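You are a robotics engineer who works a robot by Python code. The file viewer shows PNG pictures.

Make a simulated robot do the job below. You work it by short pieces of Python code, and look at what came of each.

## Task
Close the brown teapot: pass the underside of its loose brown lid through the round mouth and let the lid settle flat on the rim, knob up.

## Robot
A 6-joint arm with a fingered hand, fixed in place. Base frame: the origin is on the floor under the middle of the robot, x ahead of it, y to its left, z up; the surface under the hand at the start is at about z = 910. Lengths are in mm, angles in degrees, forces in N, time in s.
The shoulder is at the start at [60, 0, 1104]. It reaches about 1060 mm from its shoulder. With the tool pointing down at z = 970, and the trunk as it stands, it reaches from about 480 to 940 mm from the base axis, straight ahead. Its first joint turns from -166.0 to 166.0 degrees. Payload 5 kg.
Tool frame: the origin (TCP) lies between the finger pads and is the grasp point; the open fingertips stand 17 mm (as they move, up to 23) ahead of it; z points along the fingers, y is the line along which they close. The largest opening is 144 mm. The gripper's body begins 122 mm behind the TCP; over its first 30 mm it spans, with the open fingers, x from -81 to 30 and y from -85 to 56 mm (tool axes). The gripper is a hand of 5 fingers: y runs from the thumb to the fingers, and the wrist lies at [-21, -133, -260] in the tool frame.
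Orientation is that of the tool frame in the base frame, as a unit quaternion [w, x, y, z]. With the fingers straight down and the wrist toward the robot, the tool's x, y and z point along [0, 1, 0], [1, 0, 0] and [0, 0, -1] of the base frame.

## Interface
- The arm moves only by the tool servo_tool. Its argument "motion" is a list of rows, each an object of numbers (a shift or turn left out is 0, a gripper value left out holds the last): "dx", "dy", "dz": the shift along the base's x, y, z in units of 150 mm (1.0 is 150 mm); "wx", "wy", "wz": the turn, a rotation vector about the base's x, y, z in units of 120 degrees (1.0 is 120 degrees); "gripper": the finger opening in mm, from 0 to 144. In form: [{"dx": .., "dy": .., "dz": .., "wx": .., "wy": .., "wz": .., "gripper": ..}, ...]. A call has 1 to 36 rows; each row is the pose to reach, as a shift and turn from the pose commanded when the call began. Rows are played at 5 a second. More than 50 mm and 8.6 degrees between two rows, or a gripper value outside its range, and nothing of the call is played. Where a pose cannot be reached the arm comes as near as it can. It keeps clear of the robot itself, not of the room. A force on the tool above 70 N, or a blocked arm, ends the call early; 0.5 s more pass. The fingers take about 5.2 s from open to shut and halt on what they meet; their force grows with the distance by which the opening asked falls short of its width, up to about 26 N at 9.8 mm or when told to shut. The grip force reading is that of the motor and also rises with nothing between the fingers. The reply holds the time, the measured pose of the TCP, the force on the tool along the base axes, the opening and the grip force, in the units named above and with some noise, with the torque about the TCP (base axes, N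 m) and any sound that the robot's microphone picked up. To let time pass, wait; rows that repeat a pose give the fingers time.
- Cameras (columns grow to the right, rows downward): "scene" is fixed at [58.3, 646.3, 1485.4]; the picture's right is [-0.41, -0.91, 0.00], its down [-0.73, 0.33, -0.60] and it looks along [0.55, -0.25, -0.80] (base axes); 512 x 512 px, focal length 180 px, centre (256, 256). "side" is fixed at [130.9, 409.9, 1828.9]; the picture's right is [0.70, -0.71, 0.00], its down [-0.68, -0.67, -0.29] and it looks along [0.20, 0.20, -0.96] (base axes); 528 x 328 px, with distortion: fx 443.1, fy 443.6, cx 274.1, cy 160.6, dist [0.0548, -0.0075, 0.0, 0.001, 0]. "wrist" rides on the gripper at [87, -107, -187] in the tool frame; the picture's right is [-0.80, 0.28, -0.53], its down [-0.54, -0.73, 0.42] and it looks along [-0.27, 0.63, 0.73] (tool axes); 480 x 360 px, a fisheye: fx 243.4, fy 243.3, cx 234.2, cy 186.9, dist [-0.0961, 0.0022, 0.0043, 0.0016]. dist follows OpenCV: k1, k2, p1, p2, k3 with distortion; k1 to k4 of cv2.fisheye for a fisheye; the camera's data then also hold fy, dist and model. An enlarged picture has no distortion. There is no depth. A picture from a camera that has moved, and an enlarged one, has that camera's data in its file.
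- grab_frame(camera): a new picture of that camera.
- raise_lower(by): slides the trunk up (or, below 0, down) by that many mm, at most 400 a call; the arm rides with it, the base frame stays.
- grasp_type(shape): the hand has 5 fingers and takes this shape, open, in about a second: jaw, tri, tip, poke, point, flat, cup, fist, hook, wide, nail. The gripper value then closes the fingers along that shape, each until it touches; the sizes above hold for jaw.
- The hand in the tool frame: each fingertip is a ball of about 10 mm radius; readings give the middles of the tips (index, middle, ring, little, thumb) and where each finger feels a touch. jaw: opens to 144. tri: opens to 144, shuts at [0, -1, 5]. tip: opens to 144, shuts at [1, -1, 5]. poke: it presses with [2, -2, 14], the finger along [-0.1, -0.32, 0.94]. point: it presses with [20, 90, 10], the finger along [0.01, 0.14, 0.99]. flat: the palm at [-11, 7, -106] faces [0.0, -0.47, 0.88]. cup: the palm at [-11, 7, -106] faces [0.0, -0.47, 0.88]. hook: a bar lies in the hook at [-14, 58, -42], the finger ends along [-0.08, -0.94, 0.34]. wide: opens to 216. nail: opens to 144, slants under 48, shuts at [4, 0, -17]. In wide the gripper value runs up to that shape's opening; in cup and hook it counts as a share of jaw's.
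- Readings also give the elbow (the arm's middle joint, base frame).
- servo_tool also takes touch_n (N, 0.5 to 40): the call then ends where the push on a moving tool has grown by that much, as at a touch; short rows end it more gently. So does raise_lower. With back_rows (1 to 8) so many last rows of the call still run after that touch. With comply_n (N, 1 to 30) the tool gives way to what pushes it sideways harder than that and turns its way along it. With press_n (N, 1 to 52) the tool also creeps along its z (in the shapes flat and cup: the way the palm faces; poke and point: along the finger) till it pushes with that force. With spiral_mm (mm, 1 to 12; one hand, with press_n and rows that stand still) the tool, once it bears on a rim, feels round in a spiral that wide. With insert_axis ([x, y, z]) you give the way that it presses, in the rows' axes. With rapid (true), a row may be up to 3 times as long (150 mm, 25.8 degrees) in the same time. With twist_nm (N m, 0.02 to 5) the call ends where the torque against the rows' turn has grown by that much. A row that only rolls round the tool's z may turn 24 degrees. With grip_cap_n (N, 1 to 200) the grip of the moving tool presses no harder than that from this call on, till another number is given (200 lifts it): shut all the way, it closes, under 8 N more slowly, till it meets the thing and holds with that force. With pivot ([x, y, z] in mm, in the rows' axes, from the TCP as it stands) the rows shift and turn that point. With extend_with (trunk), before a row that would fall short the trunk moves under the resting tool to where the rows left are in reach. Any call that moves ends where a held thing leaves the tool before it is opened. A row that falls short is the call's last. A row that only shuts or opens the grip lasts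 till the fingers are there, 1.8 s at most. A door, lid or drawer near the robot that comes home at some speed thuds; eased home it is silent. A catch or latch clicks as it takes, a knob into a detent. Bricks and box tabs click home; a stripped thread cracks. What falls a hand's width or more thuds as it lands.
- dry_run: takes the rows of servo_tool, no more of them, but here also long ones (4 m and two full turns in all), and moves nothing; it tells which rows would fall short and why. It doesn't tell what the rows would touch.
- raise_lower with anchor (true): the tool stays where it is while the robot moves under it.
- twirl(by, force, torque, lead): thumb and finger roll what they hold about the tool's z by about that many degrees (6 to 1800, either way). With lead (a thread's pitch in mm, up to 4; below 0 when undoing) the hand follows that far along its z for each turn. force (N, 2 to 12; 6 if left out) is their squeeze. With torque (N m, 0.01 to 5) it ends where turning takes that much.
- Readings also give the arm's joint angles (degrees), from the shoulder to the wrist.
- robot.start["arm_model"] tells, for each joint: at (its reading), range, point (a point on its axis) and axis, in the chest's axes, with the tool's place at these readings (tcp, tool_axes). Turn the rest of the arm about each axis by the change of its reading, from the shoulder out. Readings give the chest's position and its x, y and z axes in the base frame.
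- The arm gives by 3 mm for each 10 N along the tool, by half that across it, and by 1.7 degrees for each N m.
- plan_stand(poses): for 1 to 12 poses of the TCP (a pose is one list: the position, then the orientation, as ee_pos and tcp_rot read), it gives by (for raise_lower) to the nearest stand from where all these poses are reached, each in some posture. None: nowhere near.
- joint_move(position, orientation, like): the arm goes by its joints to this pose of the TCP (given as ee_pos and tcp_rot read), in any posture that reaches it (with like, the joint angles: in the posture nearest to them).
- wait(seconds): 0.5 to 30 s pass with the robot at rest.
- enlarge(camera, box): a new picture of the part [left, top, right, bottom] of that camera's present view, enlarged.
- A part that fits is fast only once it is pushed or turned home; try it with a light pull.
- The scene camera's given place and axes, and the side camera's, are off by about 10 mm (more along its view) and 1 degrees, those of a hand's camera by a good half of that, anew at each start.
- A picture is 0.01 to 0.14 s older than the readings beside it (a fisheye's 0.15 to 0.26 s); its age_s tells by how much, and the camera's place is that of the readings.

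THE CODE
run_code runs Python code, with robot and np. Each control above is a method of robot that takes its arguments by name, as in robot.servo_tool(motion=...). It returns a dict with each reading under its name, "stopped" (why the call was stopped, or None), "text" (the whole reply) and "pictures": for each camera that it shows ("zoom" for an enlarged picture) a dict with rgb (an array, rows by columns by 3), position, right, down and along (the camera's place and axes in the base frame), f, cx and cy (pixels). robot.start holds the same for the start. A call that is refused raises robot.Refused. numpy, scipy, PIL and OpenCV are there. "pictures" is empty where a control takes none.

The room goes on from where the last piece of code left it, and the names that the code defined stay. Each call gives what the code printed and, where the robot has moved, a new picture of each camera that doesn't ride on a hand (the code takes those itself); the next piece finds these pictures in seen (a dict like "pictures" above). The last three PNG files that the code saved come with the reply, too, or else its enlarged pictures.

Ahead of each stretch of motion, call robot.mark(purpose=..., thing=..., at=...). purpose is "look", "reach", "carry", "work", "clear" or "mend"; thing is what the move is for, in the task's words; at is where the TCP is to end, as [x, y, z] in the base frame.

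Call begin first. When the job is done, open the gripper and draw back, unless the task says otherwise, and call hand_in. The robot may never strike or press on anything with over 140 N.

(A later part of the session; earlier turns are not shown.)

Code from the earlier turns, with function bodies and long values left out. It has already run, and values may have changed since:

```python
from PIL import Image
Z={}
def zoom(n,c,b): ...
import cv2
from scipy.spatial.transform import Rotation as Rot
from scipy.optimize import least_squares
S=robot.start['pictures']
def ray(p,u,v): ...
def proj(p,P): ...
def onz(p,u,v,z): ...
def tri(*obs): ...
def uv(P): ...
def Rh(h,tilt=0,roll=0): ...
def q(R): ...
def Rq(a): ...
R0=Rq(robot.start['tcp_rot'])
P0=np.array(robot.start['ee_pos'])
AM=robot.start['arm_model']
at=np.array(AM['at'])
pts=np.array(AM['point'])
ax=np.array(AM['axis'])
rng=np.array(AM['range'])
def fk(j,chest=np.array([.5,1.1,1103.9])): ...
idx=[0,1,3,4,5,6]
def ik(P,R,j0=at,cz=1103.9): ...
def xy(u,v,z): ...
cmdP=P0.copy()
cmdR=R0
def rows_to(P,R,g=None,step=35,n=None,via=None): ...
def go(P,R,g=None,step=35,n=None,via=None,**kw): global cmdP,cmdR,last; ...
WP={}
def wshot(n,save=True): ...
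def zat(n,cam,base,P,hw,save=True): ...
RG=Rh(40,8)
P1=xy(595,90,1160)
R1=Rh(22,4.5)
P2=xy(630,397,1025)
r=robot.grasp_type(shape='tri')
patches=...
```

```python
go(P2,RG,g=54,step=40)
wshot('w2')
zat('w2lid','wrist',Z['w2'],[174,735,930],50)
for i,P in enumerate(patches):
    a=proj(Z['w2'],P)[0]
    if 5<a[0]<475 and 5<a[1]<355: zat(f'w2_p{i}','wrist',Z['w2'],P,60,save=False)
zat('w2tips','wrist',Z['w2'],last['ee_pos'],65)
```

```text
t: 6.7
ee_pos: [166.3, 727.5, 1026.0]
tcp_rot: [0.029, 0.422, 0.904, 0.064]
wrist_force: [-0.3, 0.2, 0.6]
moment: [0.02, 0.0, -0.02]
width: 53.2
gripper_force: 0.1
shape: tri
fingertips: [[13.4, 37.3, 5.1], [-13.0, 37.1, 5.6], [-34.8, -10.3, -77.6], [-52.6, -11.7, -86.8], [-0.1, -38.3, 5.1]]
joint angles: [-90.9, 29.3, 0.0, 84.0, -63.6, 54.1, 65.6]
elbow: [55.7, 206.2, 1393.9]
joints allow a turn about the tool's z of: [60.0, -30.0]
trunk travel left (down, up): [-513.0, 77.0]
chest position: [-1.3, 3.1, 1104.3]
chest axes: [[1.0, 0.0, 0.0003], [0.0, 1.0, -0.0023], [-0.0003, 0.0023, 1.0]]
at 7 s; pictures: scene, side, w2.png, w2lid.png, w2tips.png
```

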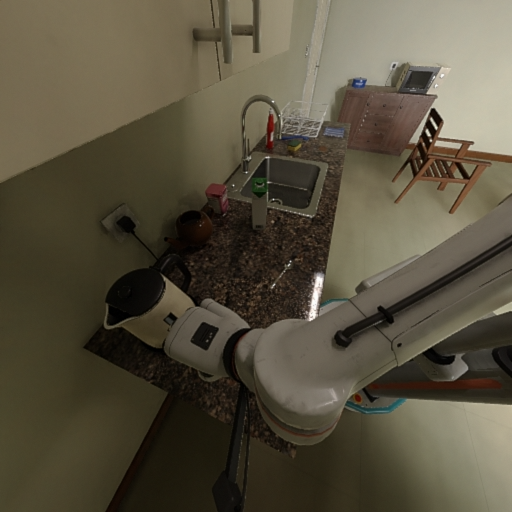

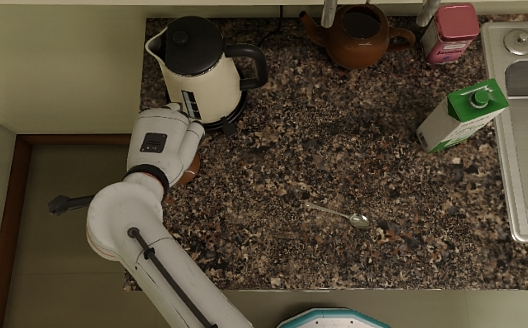

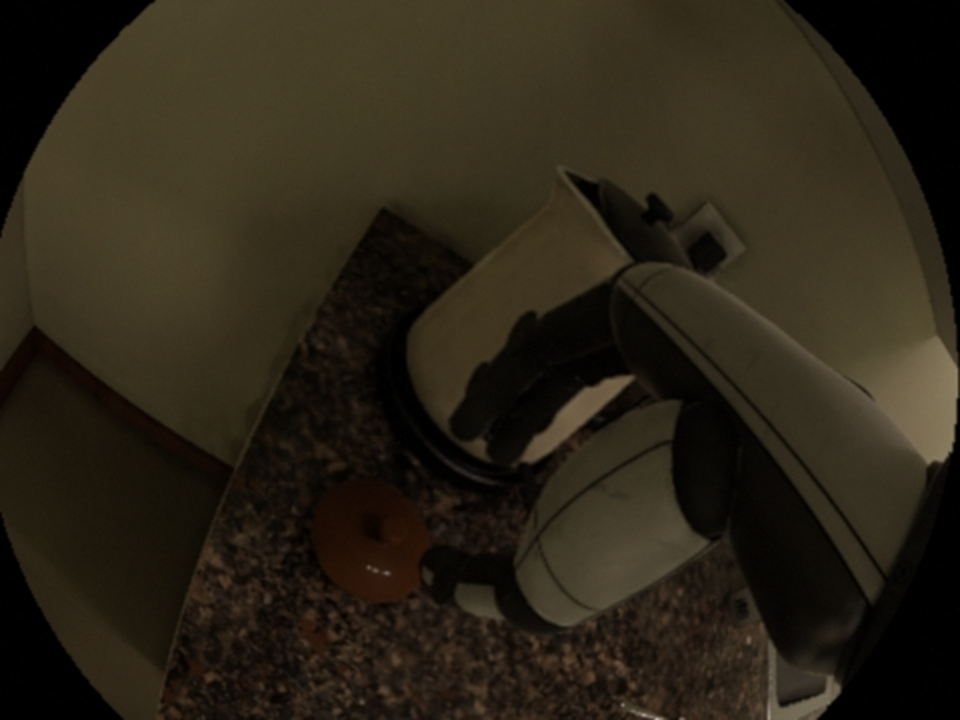

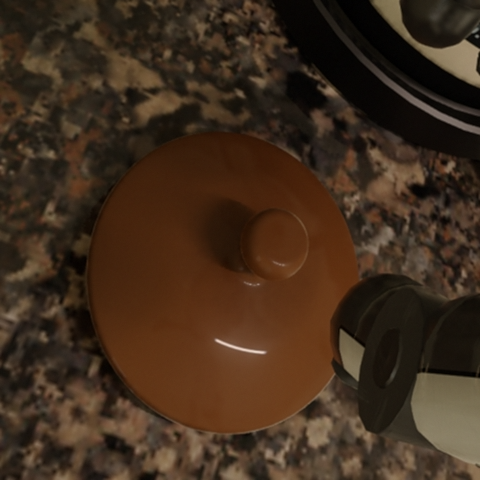

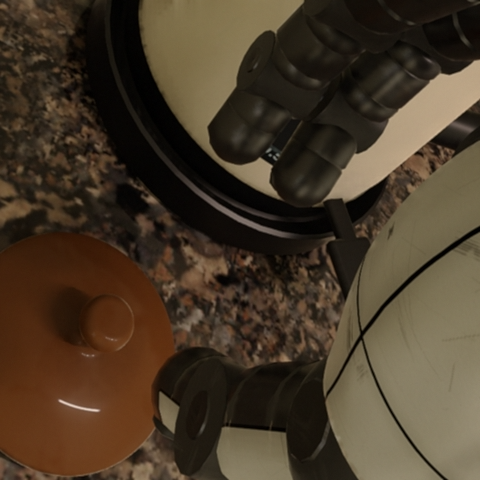

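```python
def grp(n):
    if n.startswith('w'): return n[:2]
    if n.startswith('sc') or 'scene' in n: return 'sc'
    return 'si'
def adj(p,d):
    B=np.stack([p['right'],p['down'],p['along']],1);U,_,Vt=np.linalg.svd(B);B=U@Vt
    B2=B@Rot.from_rotvec(np.radians(d[3:])).as_matrix()
    o=dict(p);o['position']=p['position']+B@d[:3];o['right'],o['down'],o['along']=B2.T;return o
CAL={'sc':np.zeros(6),'si':np.zeros(6),'w':np.zeros(6)};ZP=910.
def cam(n,C=None):
    C=C or CAL;g=grp(n)
    d=C['w']+C.get(g,0) if g[0]=='w' else C[g]
    return adj(Z[n],d)
def ortho(p,c,half=110,res=.6):
    a=np.arange(-half,half,res);X,Y=np.meshgrid(c[0]+a,c[1]+a)
    P=np.stack([X.ravel(),Y.ravel(),np.full(X.size,ZP)],1)
    if 'dist' in p: m=proj(p,P)
    else:
        Q=P-p['position'];m=np.stack([Q@p['right'],Q@p['down']],1)/(Q@p['along'])[:,None]*p['f']+[p['cx'],p['cy']]
    m=m.reshape(*X.shape,2).astype(np.float32)
    g=cv2.cvtColor(p['rgb'],cv2.COLOR_RGB2GRAY).astype(np.float32)
    im=cv2.remap(g,m[...,0]-.5,m[...,1]-.5,cv2.INTER_LINEAR,borderValue=-1000)
    ok=im>=0;im=np.log(np.maximum(im,0)+15);im=cv2.GaussianBlur(im,(0,0),1.3)-cv2.GaussianBlur(im,(0,0),14)
    return im,ok,m
def match(a,b,c,sr=45,t=26,th=.72):
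    A,oa,ma=ortho(cam(a),c);B,ob,mb=ortho(cam(b),c);out=[];N=A.shape[0]
    for y in range(t+sr,N-t-sr,36):
        for x in range(t+sr,N-t-sr,36):
            if not oa[y-t:y+t+1,x-t:x+t+1].all(): continue
            r=cv2.matchTemplate(B[y-t-sr:y+t+sr+1,x-t-sr:x+t+sr+1],A[y-t:y+t+1,x-t:x+t+1],cv2.TM_CCOEFF_NORMED)
            _,v,_,(i,j)=cv2.minMaxLoc(r)
            if v<th or min(i,j)<1 or max(i,j)>=2*sr: continue
            di=.5*(r[j,i-1]-r[j,i+1])/(r[j,i-1]-2*r[j,i]+r[j,i+1]);dj=.5*(r[j-1,i]-r[j+1,i])/(r[j-1,i]-2*r[j,i]+r[j+1,i])
            xx,yy=x-sr+i,y-sr+j
            if not ob[yy-t:yy+t+1,xx-t:xx+t+1].all(): continue
            pb=mb[yy,xx]+di*(mb[yy,xx+1]-mb[yy,xx])+dj*(mb[yy+1,xx]-mb[yy,xx])
            out.append(np.r_[ma[y,x],pb])
    return np.array(out)
import itertools
M={}
for i,c in enumerate(patches):
    ns=[f'{g}_p{i}' for g in('w1','w2','sc','si') if f'{g}_p{i}' in Z]
    for a,b in itertools.combinations(ns,2):
        m=match(a,b,c)
        if len(m)>=3: M[(a,b,i)]=m
    if f'si_p{i}' in Z and i in(3,4,5):
        m=match('w0',f'sc_p{i}',c,th=.65)
        if len(m)>=3: M[('w0',f'sc_p{i}',i)]=m
print({k:len(v) for k,v in M.items()})
def onzv(p,m,z):
    if 'dist' in p: return np.array([onz(p,*u,z) for u in m])
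    d=np.outer((m[:,0]-p['cx'])/p['f'],p['right'])+np.outer((m[:,1]-p['cy'])/p['f'],p['down'])+p['along']
    return p['position']+d*((z-p['position'][2])/d[:,2])[:,None]
def tips(r): return Rq(r['tcp_rot']).apply(r['fingertips'])+r['ee_pos']
def BA(ws,extra=None,nx=0,x0=None):
    keys=['sc','si','w']+ws
    sig={'sc':[8,8,14,.8,.8,.8],'si':[8,8,14,.8,.8,.8],'w':[4,4,7,.5,.5,.5]}
    def un(x): return {k:x[6*i:6*i+6] for i,k in enumerate(keys)},x[6*len(keys)]+910,x[6*len(keys)+1:]
    def f(x):
        C,z,e=un(x);res=[C[k]/np.array(sig.get(k,[.5,.5,.5,.08,.08,.08])) for k in keys]+[[(z-910)/4]]
        for (a,b,_),m in M.items():
            d=(onzv(cam(a,C),m[:,:2],z)-onzv(cam(b,C),m[:,2:],z))[:,:2].ravel()/(1.5 if a=='w0' else .5)
            res.append(np.sign(d)*np.sqrt(np.log1p(d*d)))
        if extra: res.append(extra(C,z,e))
        return np.concatenate(res)
    s=least_squares(f,np.r_[np.concatenate([CAL.get(k,np.zeros(6)) for k in keys]),ZP-910,x0 if x0 is not None else []],diff_step=None,max_nfev=60)
    cov=np.linalg.inv(s.jac.T@s.jac);print('rms',np.sqrt(np.mean(s.fun**2)),'sd',np.sqrt(np.diag(cov))[list(range(18))+list(range(6*len(keys),len(s.x)))])
    return un(s.x)
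CAL,ZP,_=BA(['w0','w1','w2']);print(CAL,ZP)
print(proj(cam('w2tips'),tips(WP['w2'])[[0,1,4]]),proj(Z['w2tips'],tips(WP['w2'])[[0,1,4]]))
print('knob',tri((cam('lid_side'),247.5,147.5),(cam('lid_scene'),234.5,245),(cam('w1lid'),137,243),(cam('w2lid'),276,244)))
print('mouth',tri((cam('pot_side'),268,81),(cam('pot_scene'),260,189),(cam('w1pot'),277,231)))
```

```text
{('w1_p0', 'w2_p0', 0): 13, ('w1_p0', 'sc_p0', 0): 26, ('w1_p0', 'si_p0', 0): 31, ('w2_p0', 'sc_p0', 0): 20, ('w2_p0', 'si_p0', 0): 18, ('sc_p0', 'si_p0', 0): 25, ('w1_p1', 'w2_p1', 1): 28, ('w1_p1', 'sc_p1', 1): 40, ('w1_p1', 'si_p1', 1): 36, ('w2_p1', 'sc_p1', 1): 23, ('w2_p1', 'si_p1', 1): 27, ('sc_p1', 'si_p1', 1): 34, ('w1_p2', 'w2_p2', 2): 5, ('w1_p2', 'sc_p2', 2): 48, ('w1_p2', 'si_p2', 2): 33, ('w2_p2', 'sc_p2', 2): 5, ('sc_p2', 'si_p2', 2): 30, ('w1_p3', 'sc_p3', 3): 48, ('w1_p3', 'si_p3', 3): 27, ('sc_p3', 'si_p3', 3): 29, ('w0', 'sc_p3', 3): 39, ('w1_p4', 'w2_p4', 4): 35, ('w1_p4', 'sc_p4', 4): 48, ('w2_p4', 'sc_p4', 4): 36, ('w0', 'sc_p4', 4): 49, ('w1_p5', 'sc_p5', 5): 32, ('w1_p5', 'si_p5', 5): 4, ('sc_p5', 'si_p5', 5): 5, ('w0', 'sc_p5', 5): 10, ('w1_p6', 'sc_p6', 6): 20, ('w1_p6', 'si_p6', 6): 34, ('sc_p6', 'si_p6', 6): 25, ('w1_p7', 'sc_p7', 7): 5, ('w1_p7', 'si_p7', 7): 10, ('sc_p7', 'si_p7', 7): 23}
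rms 0.47947367711998323 sd [2.3  2.78 3.15 0.05 0.14 0.18 2.76 2.57 3.19 0.09 0.1  0.21 2.78 2.49
 2.92 0.14 0.13 0.15 2.98]
{'sc': array([ 0.75,  1.87,  5.42, -0.4 , -0.02,  0.48]), 'si': array([ 1.94,  4.58, -2.62, -0.36, -0.23,  0.16]), 'w': array([-2.6 , -8.11,  4.63, -0.  ,  0.51, -0.01]), 'w0': array([ 0.56,  0.1 , -0.06,  0.03,  0.03, -0.03]), 'w1': array([-1.05, -0.38,  0.59, -0.02,  0.06, -0.  ]), 'w2': array([ 0.44,  0.15, -0.5 , -0.01, -0.08,  0.03])} 910.6925547731969
[[231.61 131.06]
 [297.44 175.14]
 [188.47 396.61]] [[230.69 104.21]
 [295.68 148.45]
 [186.88 358.55]]
knob (array([169.3, 732.5, 946.3]), [0.1, 0.2, 0.1, 0.1])
mouth (array([ 632.8,  652.6, 1024. ]), [0.1, 0.6, 0.6])
at 7 s; pictures: none, as the robot has not moved
```

```python
th=np.linspace(0,2*np.pi,90,endpoint=False)
def circ(c,r,n=(0,0,1)):
    n=np.array(n,float);n/=np.linalg.norm(n);a=np.cross([0,1,0],n);a/=np.linalg.norm(a);b=np.cross(n,a)
    return np.array(c)+r*(np.outer(np.cos(th),a)+np.outer(np.sin(th),b))
def over(n,sets,k=2,gam=.65,fn=None):
    p=cam(n);im=cv2.resize((255*(p['rgb']/255.)**gam).astype(np.uint8),None,fx=k,fy=k,interpolation=cv2.INTER_CUBIC)
    for P in sets:
        for a in proj(p,P): cv2.circle(im,tuple(np.round(a*k-.5).astype(int).tolist()),1,(0,255,0),-1)
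    if fn!=False: Image.fromarray(im).save(fn or 'o_'+n+'.png')
    return im
def balls(n,r): return [circ(t,10,t-cam(n)['position']) for t in tips(r)[[0,1,4]]]
from scipy.ndimage import map_coordinates as mc
def edges(n,c,r,w=10,mode='brown',sign=-1,nrm=(0,0,1)):
    p=cam(n);a=proj(p,circ(c,r,nrm));t=np.roll(a,-1,0)-np.roll(a,1,0);nn=np.stack([t[:,1],-t[:,0]],1);nn/=np.linalg.norm(nn,axis=1)[:,None]
    if ((a-a.mean(0))*nn).sum()<0: nn=-nn
    I=p['rgb'].astype(float);G=(I[...,0]-I[...,2])/(I.sum(2)+20) if mode=='brown' else np.log(I.sum(2)+20)
    G=cv2.GaussianBlur(G,(0,0),1);s=np.arange(-w,w,.25);out=[]
    for u,v in zip(a,nn):
        L=u+np.outer(s,v)
        if L.min()<1 or L[:,0].max()>I.shape[1]-1 or L[:,1].max()>I.shape[0]-1: continue
        g=sign*np.gradient(mc(G,[L[:,1]-.5,L[:,0]-.5],order=1));out.append(L[g.argmax()])
    return np.array(out)
def fitc(E,x0):
    f=lambda x:np.concatenate([np.linalg.norm(onzv(cam(n),e,x[2])[:,:2]-x[:2],axis=1)-x[3] for n,e in E.items()])
    s=least_squares(f,x0,loss='cauchy',f_scale=.3);return s.x,np.median(abs(s.fun))
x=np.array([169.3,732.5,918,43.])
for w in (14,6):
    EL={n:edges(n,x[:3],x[3],w) for n in('lid_side','lid_scene','w1lid','w2lid')};x,e=fitc(EL,x)
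LID=x;print('lid',x,e)
x=np.array([632.8,652.6,1024,38.])
for w in (7,4):
    EM={n:edges(n,x[:3],x[3],w,'lum',1) for n in('pot_side','pot_scene','w1pot')};x,e=fitc(EM,x)
MOUTH=x;print('mouth',x,e)
over('w2tips',balls('w2tips',WP['w2']))
over('w2lid',[circ(LID[:3],LID[3]),circ([*LID[:2],946.3],9.7)[::4],np.array([[*LID[:2],z] for z in (920,925,930,935,940,945,950)])])
over('w1pot',[circ(MOUTH[:3],MOUTH[3]),circ(MOUTH[:3],LID[3])]);
```

```text
lid [169.5  732.72 919.76  42.81] 0.15317523704911906
mouth [ 631.23  651.68 1027.05   37.98] 0.42305609611115713
at 7 s; pictures: o_w2tips.png, o_w2lid.png, o_w1pot.png
```

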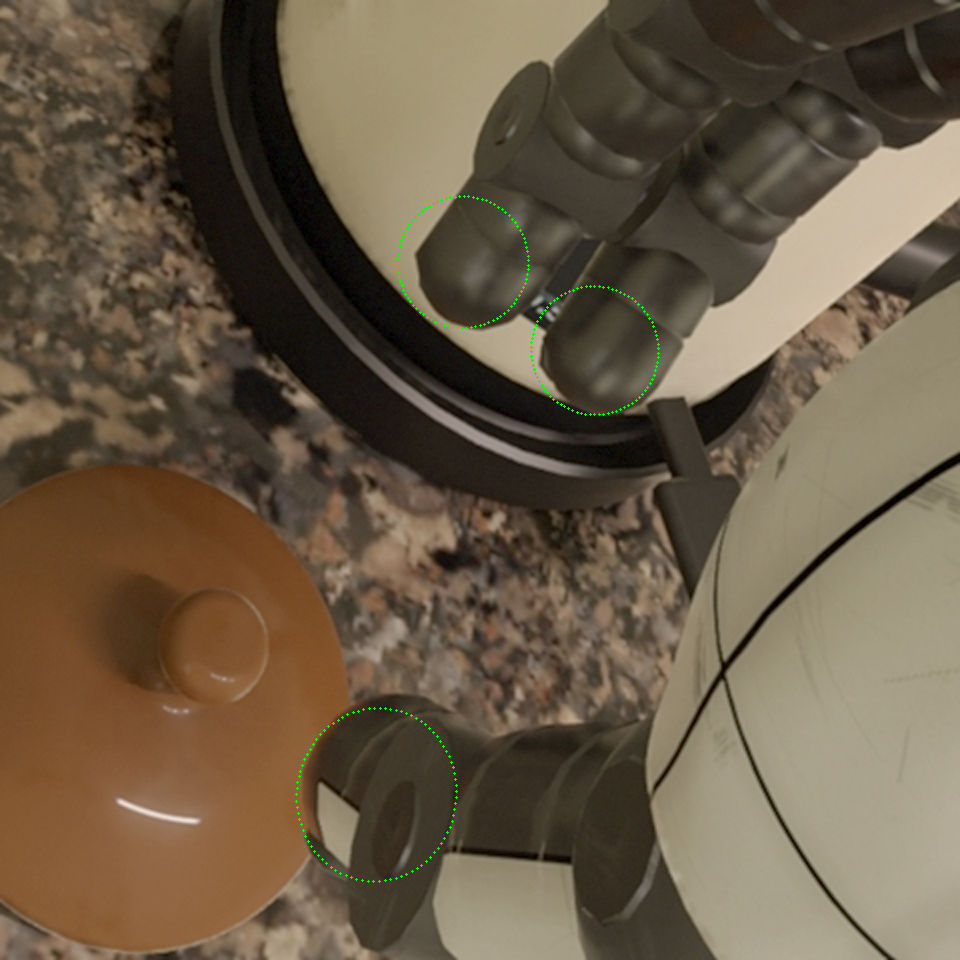

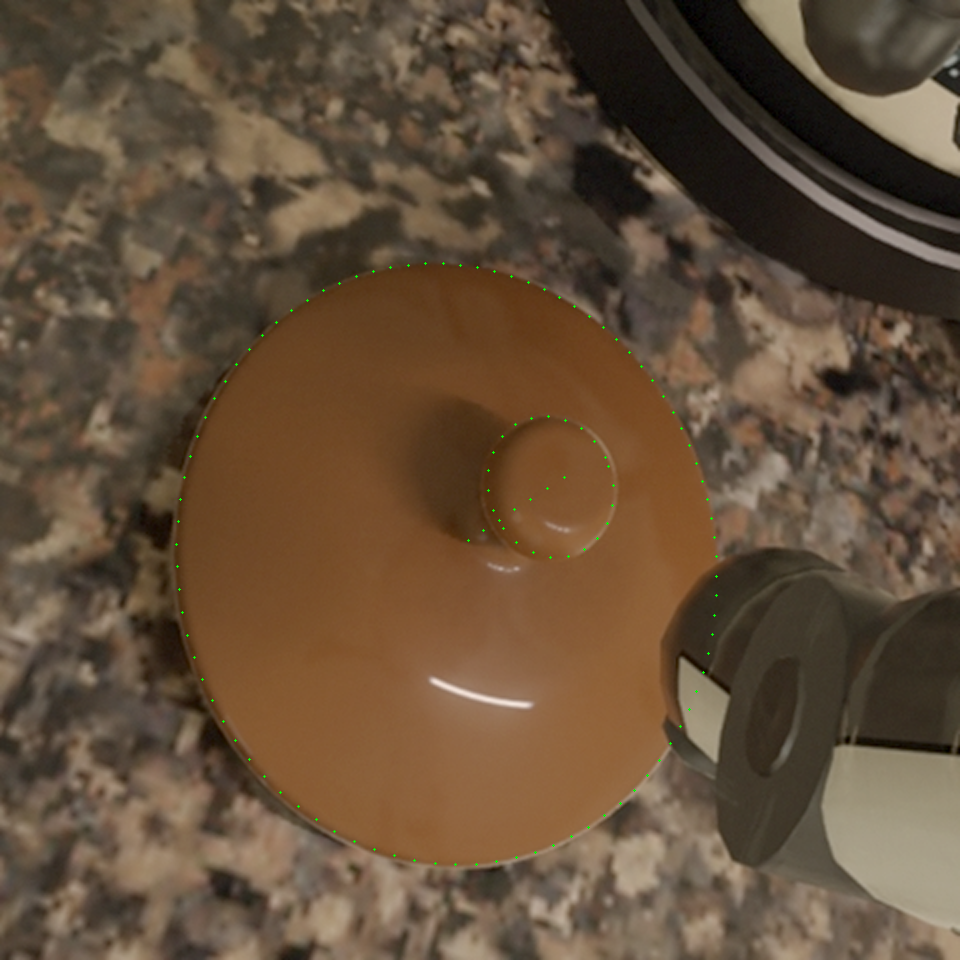

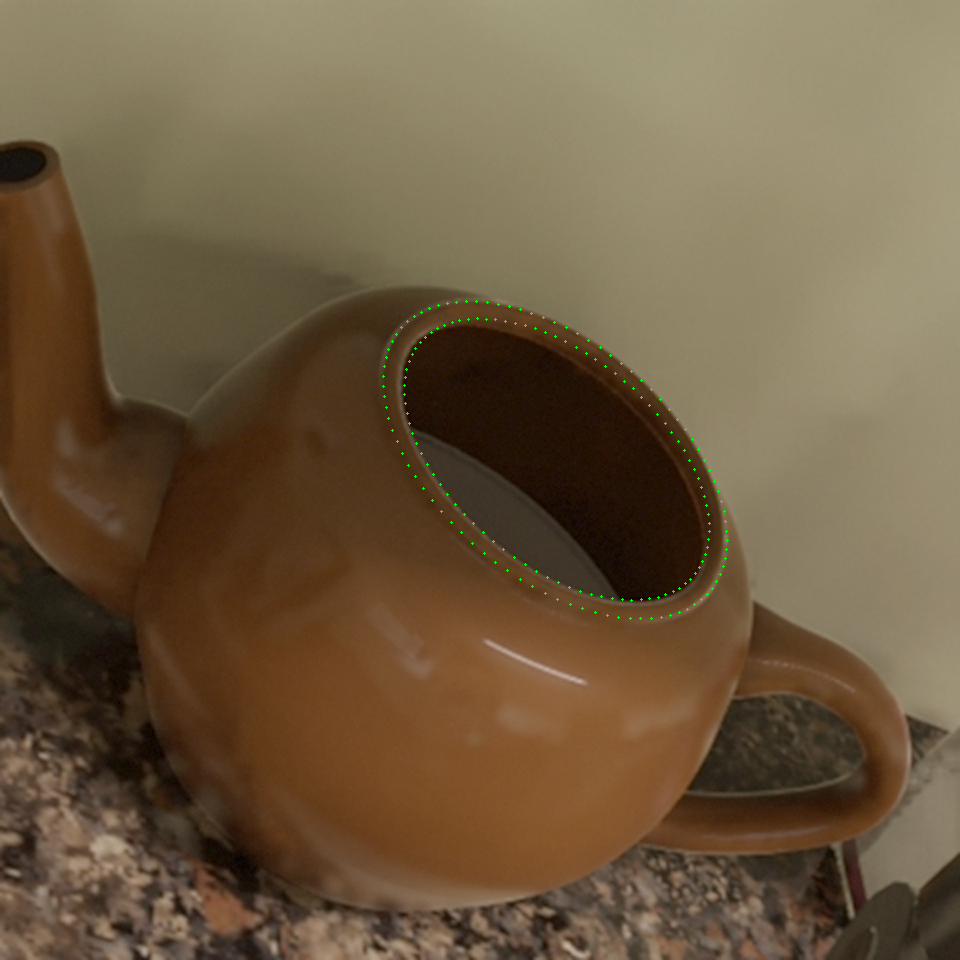

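```python
T2=tips(WP['w2'])[[0,1,4]]
def ex(C,z,e): return ((proj(cam('w2tips',C),T2)-np.array([[237,135],[300,178],[192,391]]))/np.array([[3],[3],[6]])).ravel()
CAL,ZP,_=BA(['w0','w1','w2'],ex);print(CAL,ZP)
LID,e=fitc(EL,LID);MOUTH,e2=fitc(EM,MOUTH);print(LID,e,MOUTH,e2)
KN=tri((cam('lid_side'),247.5,147.5),(cam('lid_scene'),234.5,245),(cam('w1lid'),137,243),(cam('w2lid'),275,244));print('knob',KN)
g=tri((cam('pot_side'),289,11),(cam('mid_scene'),257,137));print('cab',g,uv(g[0]))
Z['sc0']=S['scene'];Z['si0']=S['side']
k=tri((cam('si0'),194,45),(cam('sc0'),135,292));print('kettle top centre',k,uv(k[0]))
print('kettle base edge',[onz(cam('w2tips'),*a,925) for a in ((95,90),(180,215),(290,250))])
# cabinet lower edge check in wrist picture
over('w1',[np.array([xy(uv(g[0])[0],v,z) for v in np.arange(-400,400,20)]) for z in (g[0][2],g[0][2]-25)]);
```

```text
rms 0.4798645156561228 sd [1.24 0.85 2.19 0.05 0.1  0.11 1.85 1.58 2.02 0.09 0.09 0.13 0.73 0.72
 2.46 0.1  0.09 0.11 2.14]
{'sc': array([ 1.05,  2.8 ,  3.23, -0.4 , -0.11,  0.36]), 'si': array([ 0.32,  4.63, -3.87, -0.36, -0.26,  0.01]), 'w': array([-3.51, -8.73,  2.48,  0.08,  0.44, -0.11]), 'w0': array([ 0.56,  0.15, -0.05,  0.02,  0.03, -0.03]), 'w1': array([-1.01, -0.39,  0.65, -0.02,  0.06, -0.  ]), 'w2': array([ 0.39,  0.11, -0.58, -0.  , -0.08,  0.04])} 911.9840456828014
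[167.29 733.56 921.04  42.8 ] 0.15380111532438434 [ 629.18  653.77 1028.35   37.98] 0.4211048744533308
knob (array([167.1, 733.5, 947.2]), [0.1, 0.2, 0.1, 0.1])
cab (array([ 403.5,  542.8, 1424. ]), [0.2, 0.2]) [ 669.14   98.5  1424.  ]
kettle top centre (array([ 330. ,  817.5, 1110.6]), [2.4, 2.4]) [ 811.41  344.71 1110.6 ]
kettle base edge [array([225.32, 827.  , 925.  ]), array([235.7 , 761.12, 925.  ]), array([284.43, 726.04, 925.  ])]
at 7 s; pictures: o_w1.png
```

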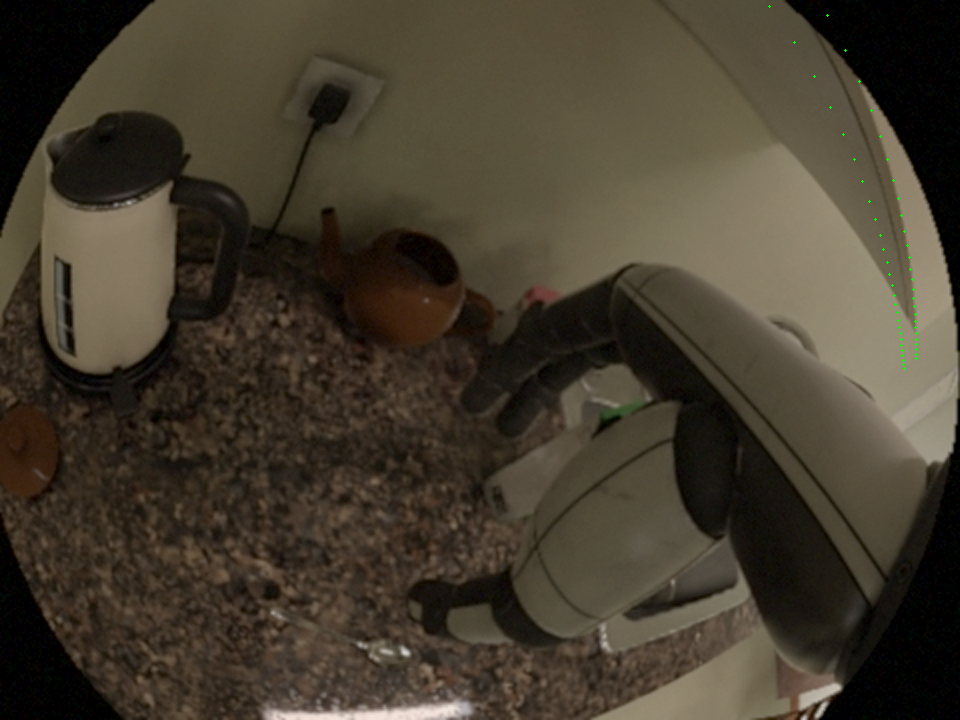

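```python
RG=Rh(40,6)
PG=np.array([167.3,733.5,945.0])-RG.apply([0,1.9,5.3]);print(PG)
robot.mark(purpose='reach',thing='knob of the brown lid',at=PG.round(1).tolist())
go(PG-[1,1,.7],RG,g=44,n=7)
wshot('w3',False)
zat('w3lid','wrist',Z['w3'],[167,733.5,935],58)
print(tips(last)[[0,1,4]])
over('w3lid',[circ(LID[:3],LID[3]),circ(KN[0],10)[::4]]);
```

```text
[165.43 731.93 950.07]
t: 8.5
ee_pos: [165.5, 729.4, 952.0]
tcp_rot: [0.022, 0.422, 0.905, 0.048]
wrist_force: [-0.3, 0.4, -0.6]
moment: [0.01, 0.01, 0.0]
width: 45.8
gripper_force: 0.1
shape: tri
fingertips: [[12.3, 32.2, 5.3], [-11.5, 32.0, 5.5], [-34.2, -9.9, -78.8], [-51.0, -11.4, -87.7], [0.2, -32.8, 4.0]]
joint angles: [-90.3, 34.8, 0.0, 85.7, -64.8, 48.6, 72.6]
elbow: [58.4, 232.2, 1369.3]
joints allow a turn about the tool's z of: [70.0, -30.0]
trunk travel left (down, up): [-513.0, 77.0]
chest position: [-1.3, 3.3, 1104.3]
chest axes: [[1.0, 0.0, 0.0003], [0.0, 1.0, -0.0024], [-0.0003, 0.0024, 1.0]]
[[182.55 759.77 950.13]
 [197.71 741.42 949.9 ]
 [140.71 708.86 944.56]]
at 9 s; pictures: scene, side, w3lid.png, o_w3lid.png
```

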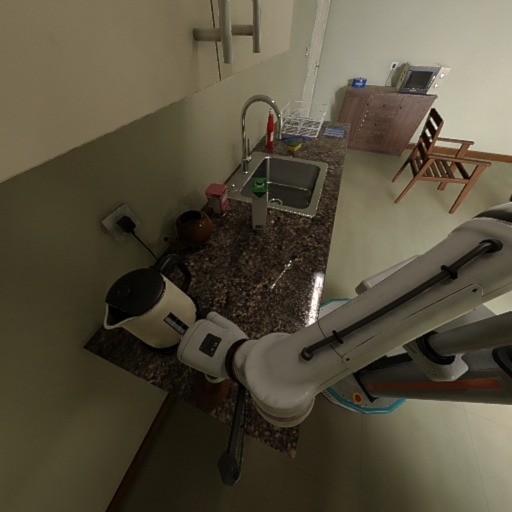

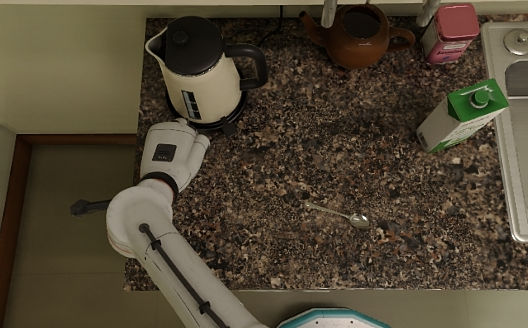

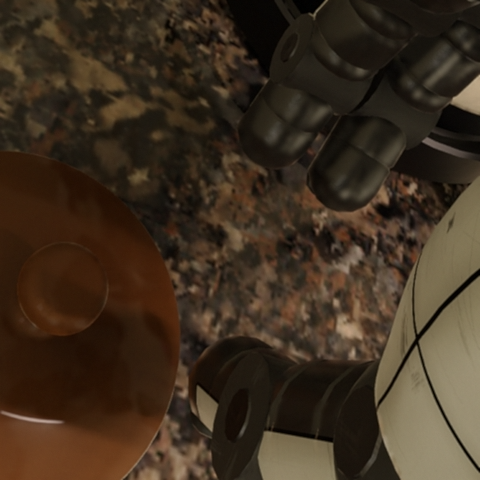

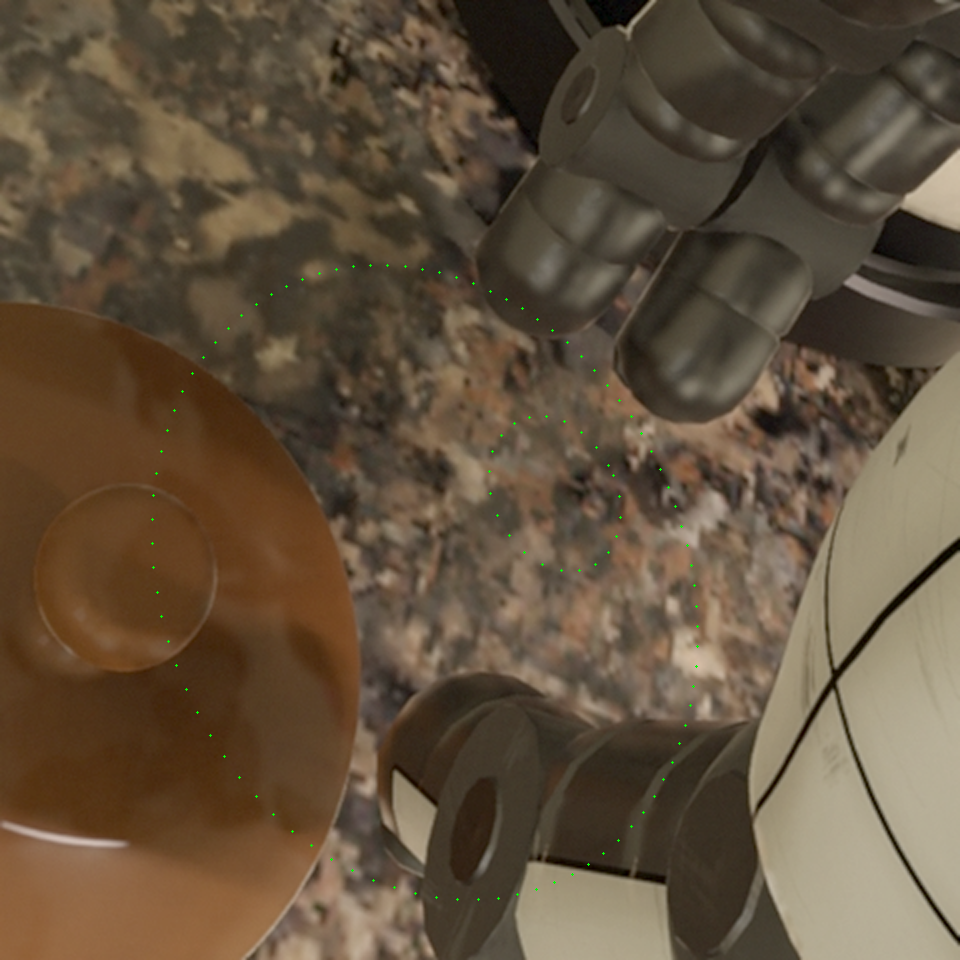

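```python
p=wshot('w3')
print(onz(cam('w3lid'),63,289,947.2))
K2=onz(cam('w3lid'),63,289,947.2)
zat('w3lid2','wrist',Z['w3'],K2-[0,0,20],75)
zat('sc_lid2','scene',S['scene'],K2-[0,0,20],45)
m=match('w3lid2','sc_p0',patches[0]);print(len(m));
if len(m): print(np.median(onzv(cam('w3lid2'),m[:,:2],ZP)-onzv(cam('sc_p0'),m[:,2:],ZP),0))
```

```text
[109.25 745.58 947.2 ]
5
[-3.77 -0.55  0.  ]
at 9 s; pictures: w3.png, w3lid2.png, sc_lid2.png
```

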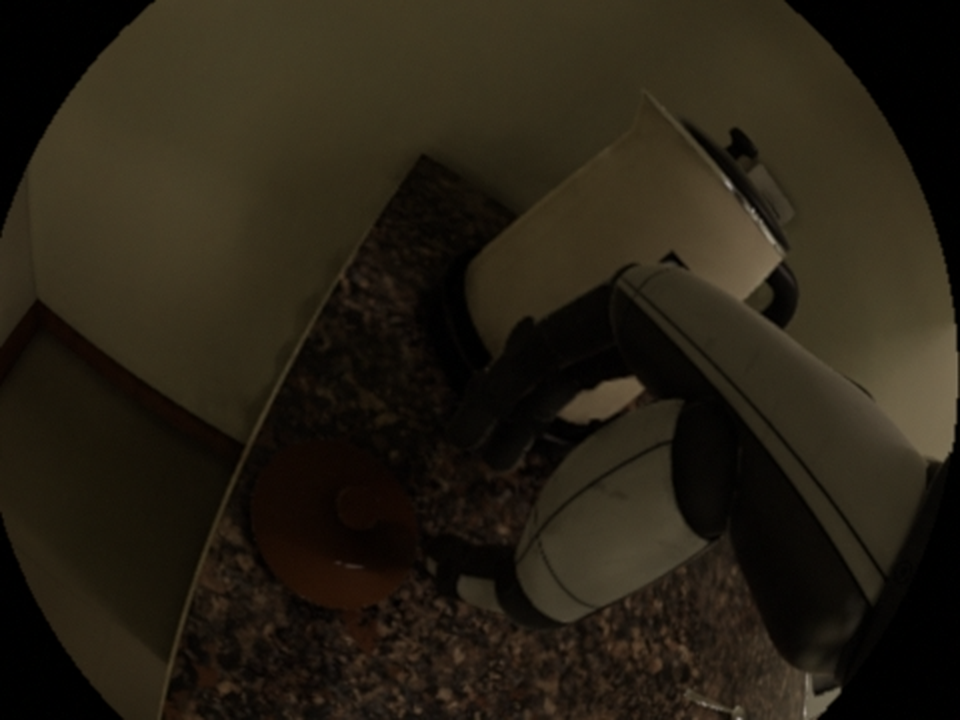

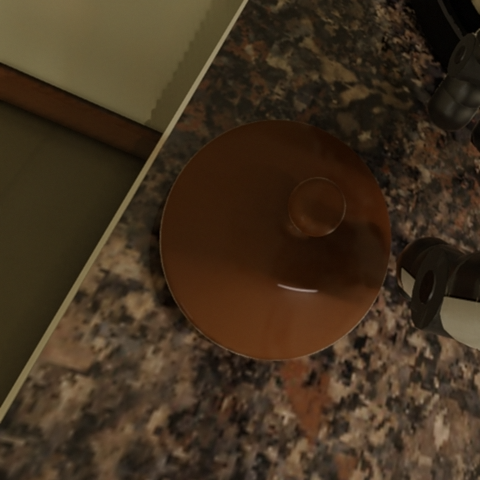

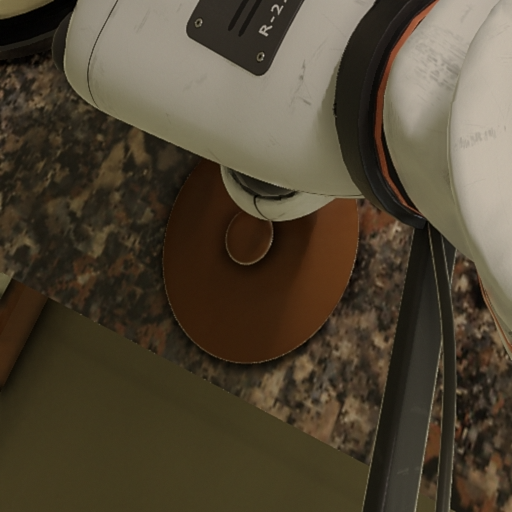

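```python
last=robot.wait(seconds=0.5);print(last['text'])
p=wshot('w4',False)
zat('w4lid2','wrist',Z['w4'],K2-[0,0,20],75,save=False)
zat('sc_lid3','scene',S['scene'],K2-[0,0,20],45,save=False)
zat('w4tips','wrist',Z['w4'],last['ee_pos'],65,save=False)
for n in('w3lid2','w4lid2'): print(n,Z[n]['position'],Z[n]['f'],Z[n]['cx'],Z[n]['cy'])
gr=lambda n:cv2.cvtColor(Z[n]['rgb'],cv2.COLOR_RGB2GRAY).astype(np.float32)
print(cv2.phaseCorrelate(gr('w3lid2'),gr('w4lid2')), np.abs(gr('sc_lid2')-gr('sc_lid3'))[200:370,150:370].mean())
for i,P in enumerate(patches):
    a=proj(Z['w4'],P)[0]
    if 5<a[0]<475 and 5<a[1]<355:
        zat(f'w4_p{i}','wrist',Z['w4'],P,85,save=False)
        for b in('sc','si','w1'):
            m=match(f'w4_p{i}',f'{b}_p{i}',P)
            if len(m)>=3: M[(f'w4_p{i}',f'{b}_p{i}',i)]=m;print(i,b,len(m),np.median(onzv(cam(f'w4_p{i}'),m[:,:2],ZP)-onzv(cam(f'{b}_p{i}'),m[:,2:],ZP),0))
print(onz(cam('sc_lid3'),249,238,947.2),onz(cam('w4lid2'),317,207,947.2))
over('w4tips',balls('w4tips',last));over('w4lid2',[]);
```

```text
t: 9.0
ee_pos: [165.4, 729.4, 952.2]
tcp_rot: [0.022, 0.422, 0.905, 0.048]
wrist_force: [0.2, 0.4, -0.2]
mean force: [-0.35, -0.13, -0.32]
moment: [-0.01, -0.02, 0.01]
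width: 45.8
gripper_force: 0.1
shape: tri
fingertips: [[12.3, 32.2, 5.3], [-11.5, 32.0, 5.5], [-34.2, -9.9, -78.8], [-51.0, -11.4, -87.7], [0.2, -32.8, 4.0]]
joint angles: [-90.3, 34.8, 0.0, 85.7, -64.8, 48.6, 72.6]
elbow: [58.4, 232.2, 1369.3]
trunk travel left (down, up): [-513.0, 77.0]
chest position: [-1.3, 3.2, 1104.3]
chest axes: [[1.0, 0.0, 0.0003], [0.0, 1.0, -0.0024], [-0.0003, 0.0024, 1.0]]
w3lid2 [  13.   716.6 1125.4] 573.9 453.8 38.6
w4lid2 [  12.9  716.6 1125.5] 573.9 453.8 38.6
((1.5006509857953745, -0.35518082828255615), 1.0766369915008545) 1.1134759
0 sc 5 [-3.   -0.12  0.  ]
0 si 6 [-2.72  0.06  0.  ]
0 w1 6 [-2.96  0.22  0.  ]
1 sc 25 [-2.88  1.23  0.  ]
1 si 30 [-2.83  1.23  0.  ]
1 w1 31 [-2.89  1.29  0.  ]
2 sc 11 [-3.74  1.28  0.  ]
2 w1 10 [-3.79  1.29  0.  ]
4 sc 20 [-3.92  1.26  0.  ]
4 w1 18 [-3.93  1.28  0.  ]
6 si 3 [-11.28  22.73   0.  ]
6 w1 3 [0.24 9.58 0.  ]
[112.33 745.89 947.2 ] [109.23 745.55 947.2 ]
at 9 s; pictures: scene, side, o_w4tips.png, o_w4lid2.png
```

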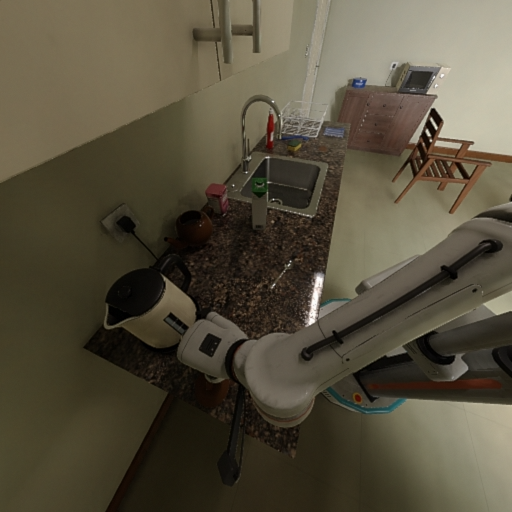

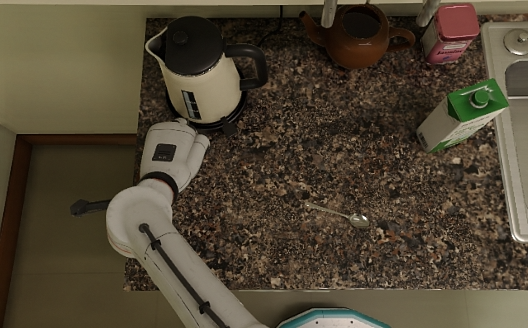

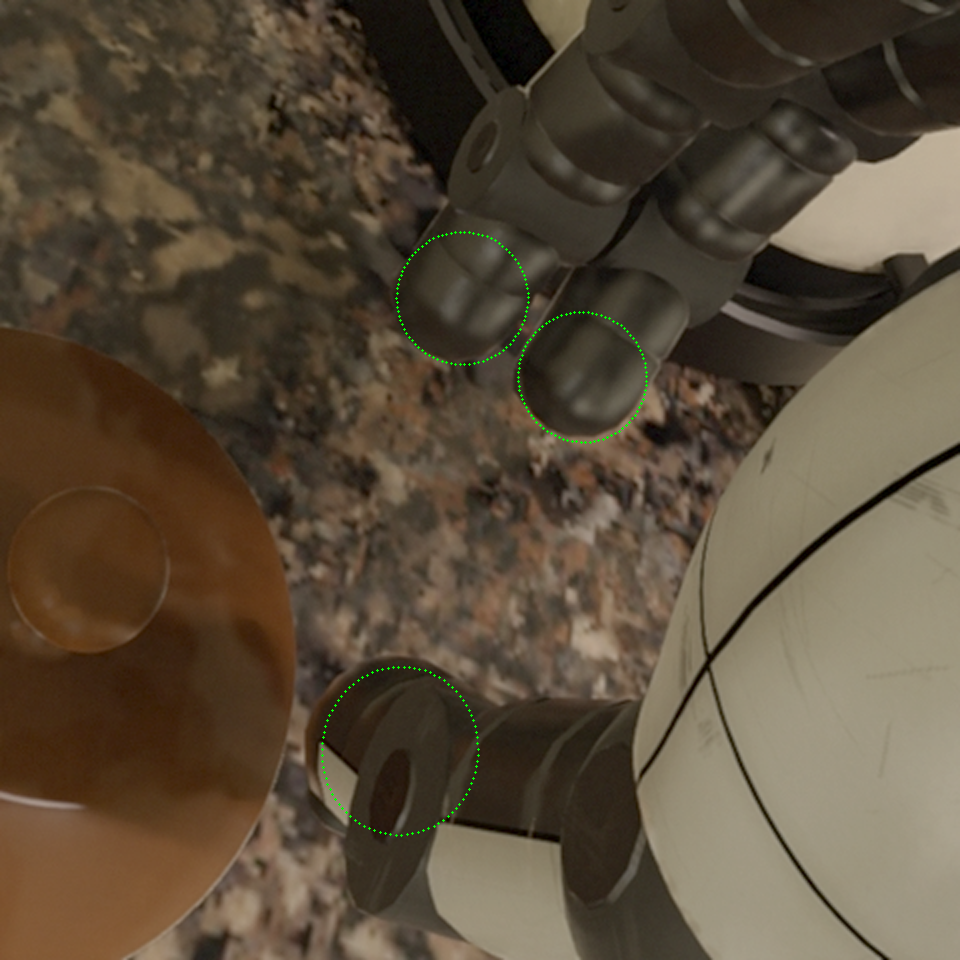

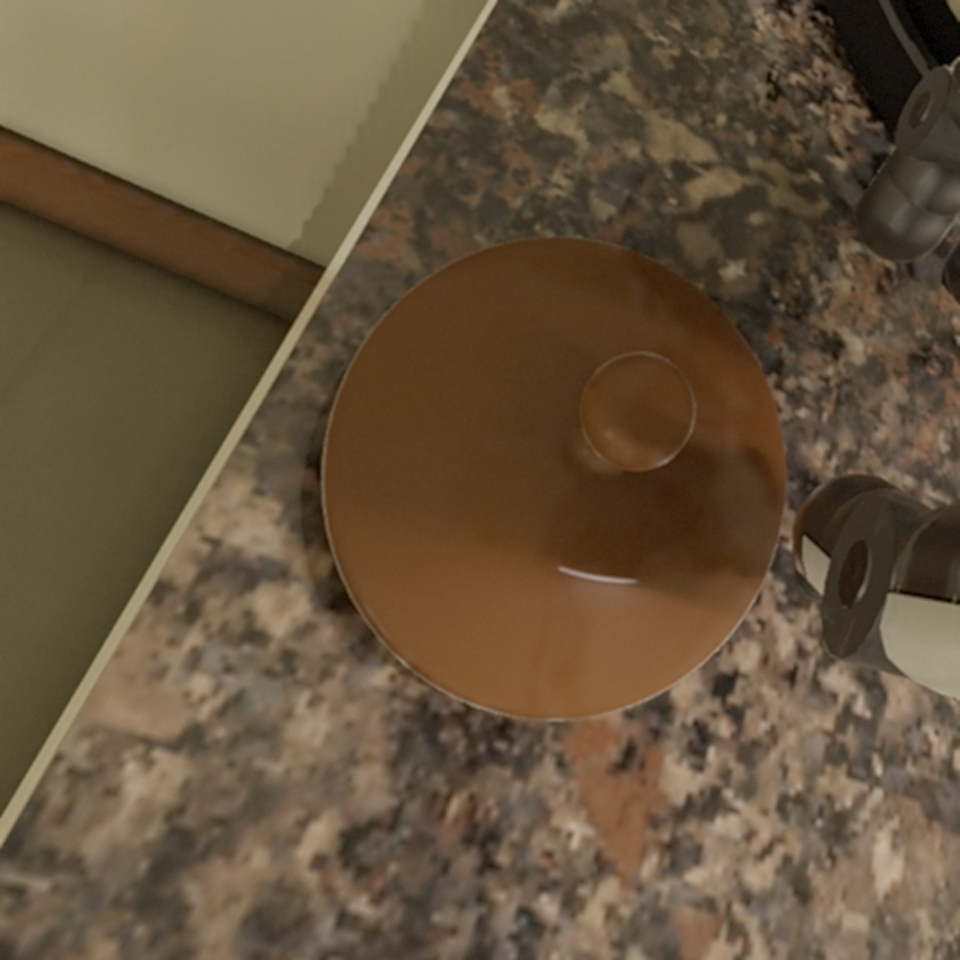

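```python
for k in [k for k in M if k[0]=='w4_p6']: del M[k]
import inspect
def BA(ws,extra=None,x0=None):
    keys=['sc','si','w']+ws
    sig={'sc':[8,8,14,.8,.8,.8],'si':[8,8,14,.8,.8,.8],'w':[4,4,7,.5,.5,.5]}
    def un(x): return {k:x[6*i:6*i+6] for i,k in enumerate(keys)},x[6*len(keys)]+910,x[6*len(keys)+1:]
    def f(x):
        C,z,e=un(x);res=[C[k]/np.array(sig.get(k,[1.2,1.2,1.2,.13,.13,.13])) for k in keys]+[[(z-910)/4]]
        for (a,b,_),m in M.items():
            d=(onzv(cam(a,C),m[:,:2],z)-onzv(cam(b,C),m[:,2:],z))[:,:2].ravel()/(1.5 if a=='w0' else .5)
            res.append(np.sign(d)*np.sqrt(np.log1p(d*d)))
        if extra: res.append(extra(C,z,e))
        return np.concatenate(res)
    s=least_squares(f,np.r_[np.concatenate([CAL.get(k,np.zeros(6)) for k in keys]),ZP-910,x0 if x0 is not None else []],max_nfev=40)
    print('rms',np.sqrt(np.mean(s.fun**2)));return un(s.x)
T4=tips(WP['w4'])[[0,1,4]]
def ex(C,z,e):
    sg=np.array([[3],[3],[6]])
    return np.r_[((proj(cam('w2tips',C),T2)-np.array([[237,135],[300,178],[192,391]]))/sg).ravel(),((proj(cam('w4tips',C),T4)-np.array([[230,148],[291,187],[195,373]]))/sg).ravel()]
CAL,ZP,_=BA(['w0','w1','w2','w4'],ex);print(CAL,ZP)
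LID0,e=fitc(EL,LID);MOUTH,e2=fitc(EM,MOUTH);print(LID0,MOUTH)
KN2=tri((cam('sc_lid3'),249,238),(cam('w4lid2'),318.5,205.7));print(KN2)
KN=tri((cam('lid_side'),247.5,147.5),(cam('lid_scene'),234.5,245),(cam('w1lid'),137,243),(cam('w2lid'),275,244));print(KN)
def truepose(g):
    a=adj(Z[g],CAL['w']);b=cam(g)
    A=np.stack([a['right'],a['down'],a['along']],1);B=np.stack([b['right'],b['down'],b['along']],1);D=B@A.T
    return D@(np.array(WP[g]['ee_pos'])-a['position'])+b['position'],Rot.from_matrix(D)*Rq(WP[g]['tcp_rot'])
for g,c in(('w1',P1),('w2',P2),('w4',cmdP)): print(g,'cmd',c,'read',WP[g]['ee_pos'],'vis',truepose(g)[0])
K2=onz(cam('w4lid2'),318.5,205.7,KN[0][2]);Pt,Rt=truepose('w4');print('knob',K2,'in tool',Rt.inv().apply(K2-Pt))
```

```text
rms 0.447952936471587
{'sc': array([ 2.04,  3.42,  2.37, -0.39, -0.19,  0.24]), 'si': array([ 0.31,  5.16, -4.88, -0.37, -0.3 , -0.13]), 'w': array([-2.98, -7.98,  1.41,  0.2 ,  0.34, -0.17]), 'w0': array([ 1.03,  0.2 ,  0.42,  0.05,  0.03, -0.01]), 'w1': array([-1.8 , -0.73,  0.96, -0.08,  0.1 , -0.06]), 'w2': array([-0.81,  0.13, -0.94, -0.03, -0.07,  0.02]), 'w4': array([ 1.31, -0.32, -0.4 ,  0.07, -0.04,  0.04])} 911.6220981290572
[165.9  733.36 920.7   42.86] [ 628.54  654.62 1028.13   38.02]
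(array([110.7, 745.3, 947.6]), [0.2, 0.2])
(array([165.7, 733.3, 946.9]), [0.1, 0.2, 0.0, 0.1])
w1 cmd [ 357.09  484.37 1160.  ] read [358.2, 483.6, 1160.2] vis [ 358.34  484.8  1159.07]
w2 cmd [ 164.76  726.2  1025.  ] read [166.3, 727.5, 1026.0] vis [ 164.83  727.56 1025.88]
w4 cmd [164.43 730.93 949.37] read [165.4, 729.4, 952.2] vis [166.02 729.3  953.33]
knob [111.04 745.15 946.9 ] in tool [ 47.49 -32.41   3.09]
at 9 s; pictures: none, as the robot has not moved
```

```python
PG=np.array([111,745.2,945.0])-RG.apply([0,1.9,5.3]);d=PG-Pt;d[2]=-1.5;print(PG,d)
robot.mark(purpose='mend',thing='knob of the brown lid (the lid has shifted)',at=PG.round(1).tolist())
yv=np.array([np.cos(np.radians(40)),np.sin(np.radians(40)),0])
go(cmdP+d,RG,n=6,via=[cmdP-yv*30+np.cross(yv,[0,0,-1])*10])
wshot('w5',False)
zat('w5lid','wrist',Z['w5'],[111,745,935],58,save=False)
Pt=np.array(last['ee_pos']);Rt=Rq(last['tcp_rot'])
over('w5lid',[circ([*K2[:2],LID0[2]],LID0[3]),circ(K2,10)[::4]]);
```

```text
[109.13 743.63 950.07] [-56.9   14.33  -1.5 ]
t: 10.6
ee_pos: [107.5, 744.8, 948.6]
tcp_rot: [0.024, 0.423, 0.905, 0.046]
wrist_force: [-0.5, 0.4, -0.7]
moment: [0.04, -0.02, 0.0]
width: 45.7
gripper_force: 0.1
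shape: tri
fingertips: [[12.3, 32.2, 5.3], [-11.5, 32.0, 5.5], [-34.2, -9.9, -78.8], [-51.0, -11.4, -87.7], [0.2, -32.8, 4.0]]
joint angles: [-95.7, 37.9, 0.0, 81.1, -65.5, 54.2, 73.3]
elbow: [37.8, 249.7, 1357.2]
joints allow a turn about the tool's z of: [60.0, -30.0]
trunk travel left (down, up): [-513.0, 77.0]
chest position: [-1.6, 3.5, 1104.3]
chest axes: [[1.0, -0.0001, 0.0006], [0.0001, 1.0, -0.0026], [-0.0006, 0.0026, 1.0]]
at 11 s; pictures: scene, side, o_w5lid.png
```

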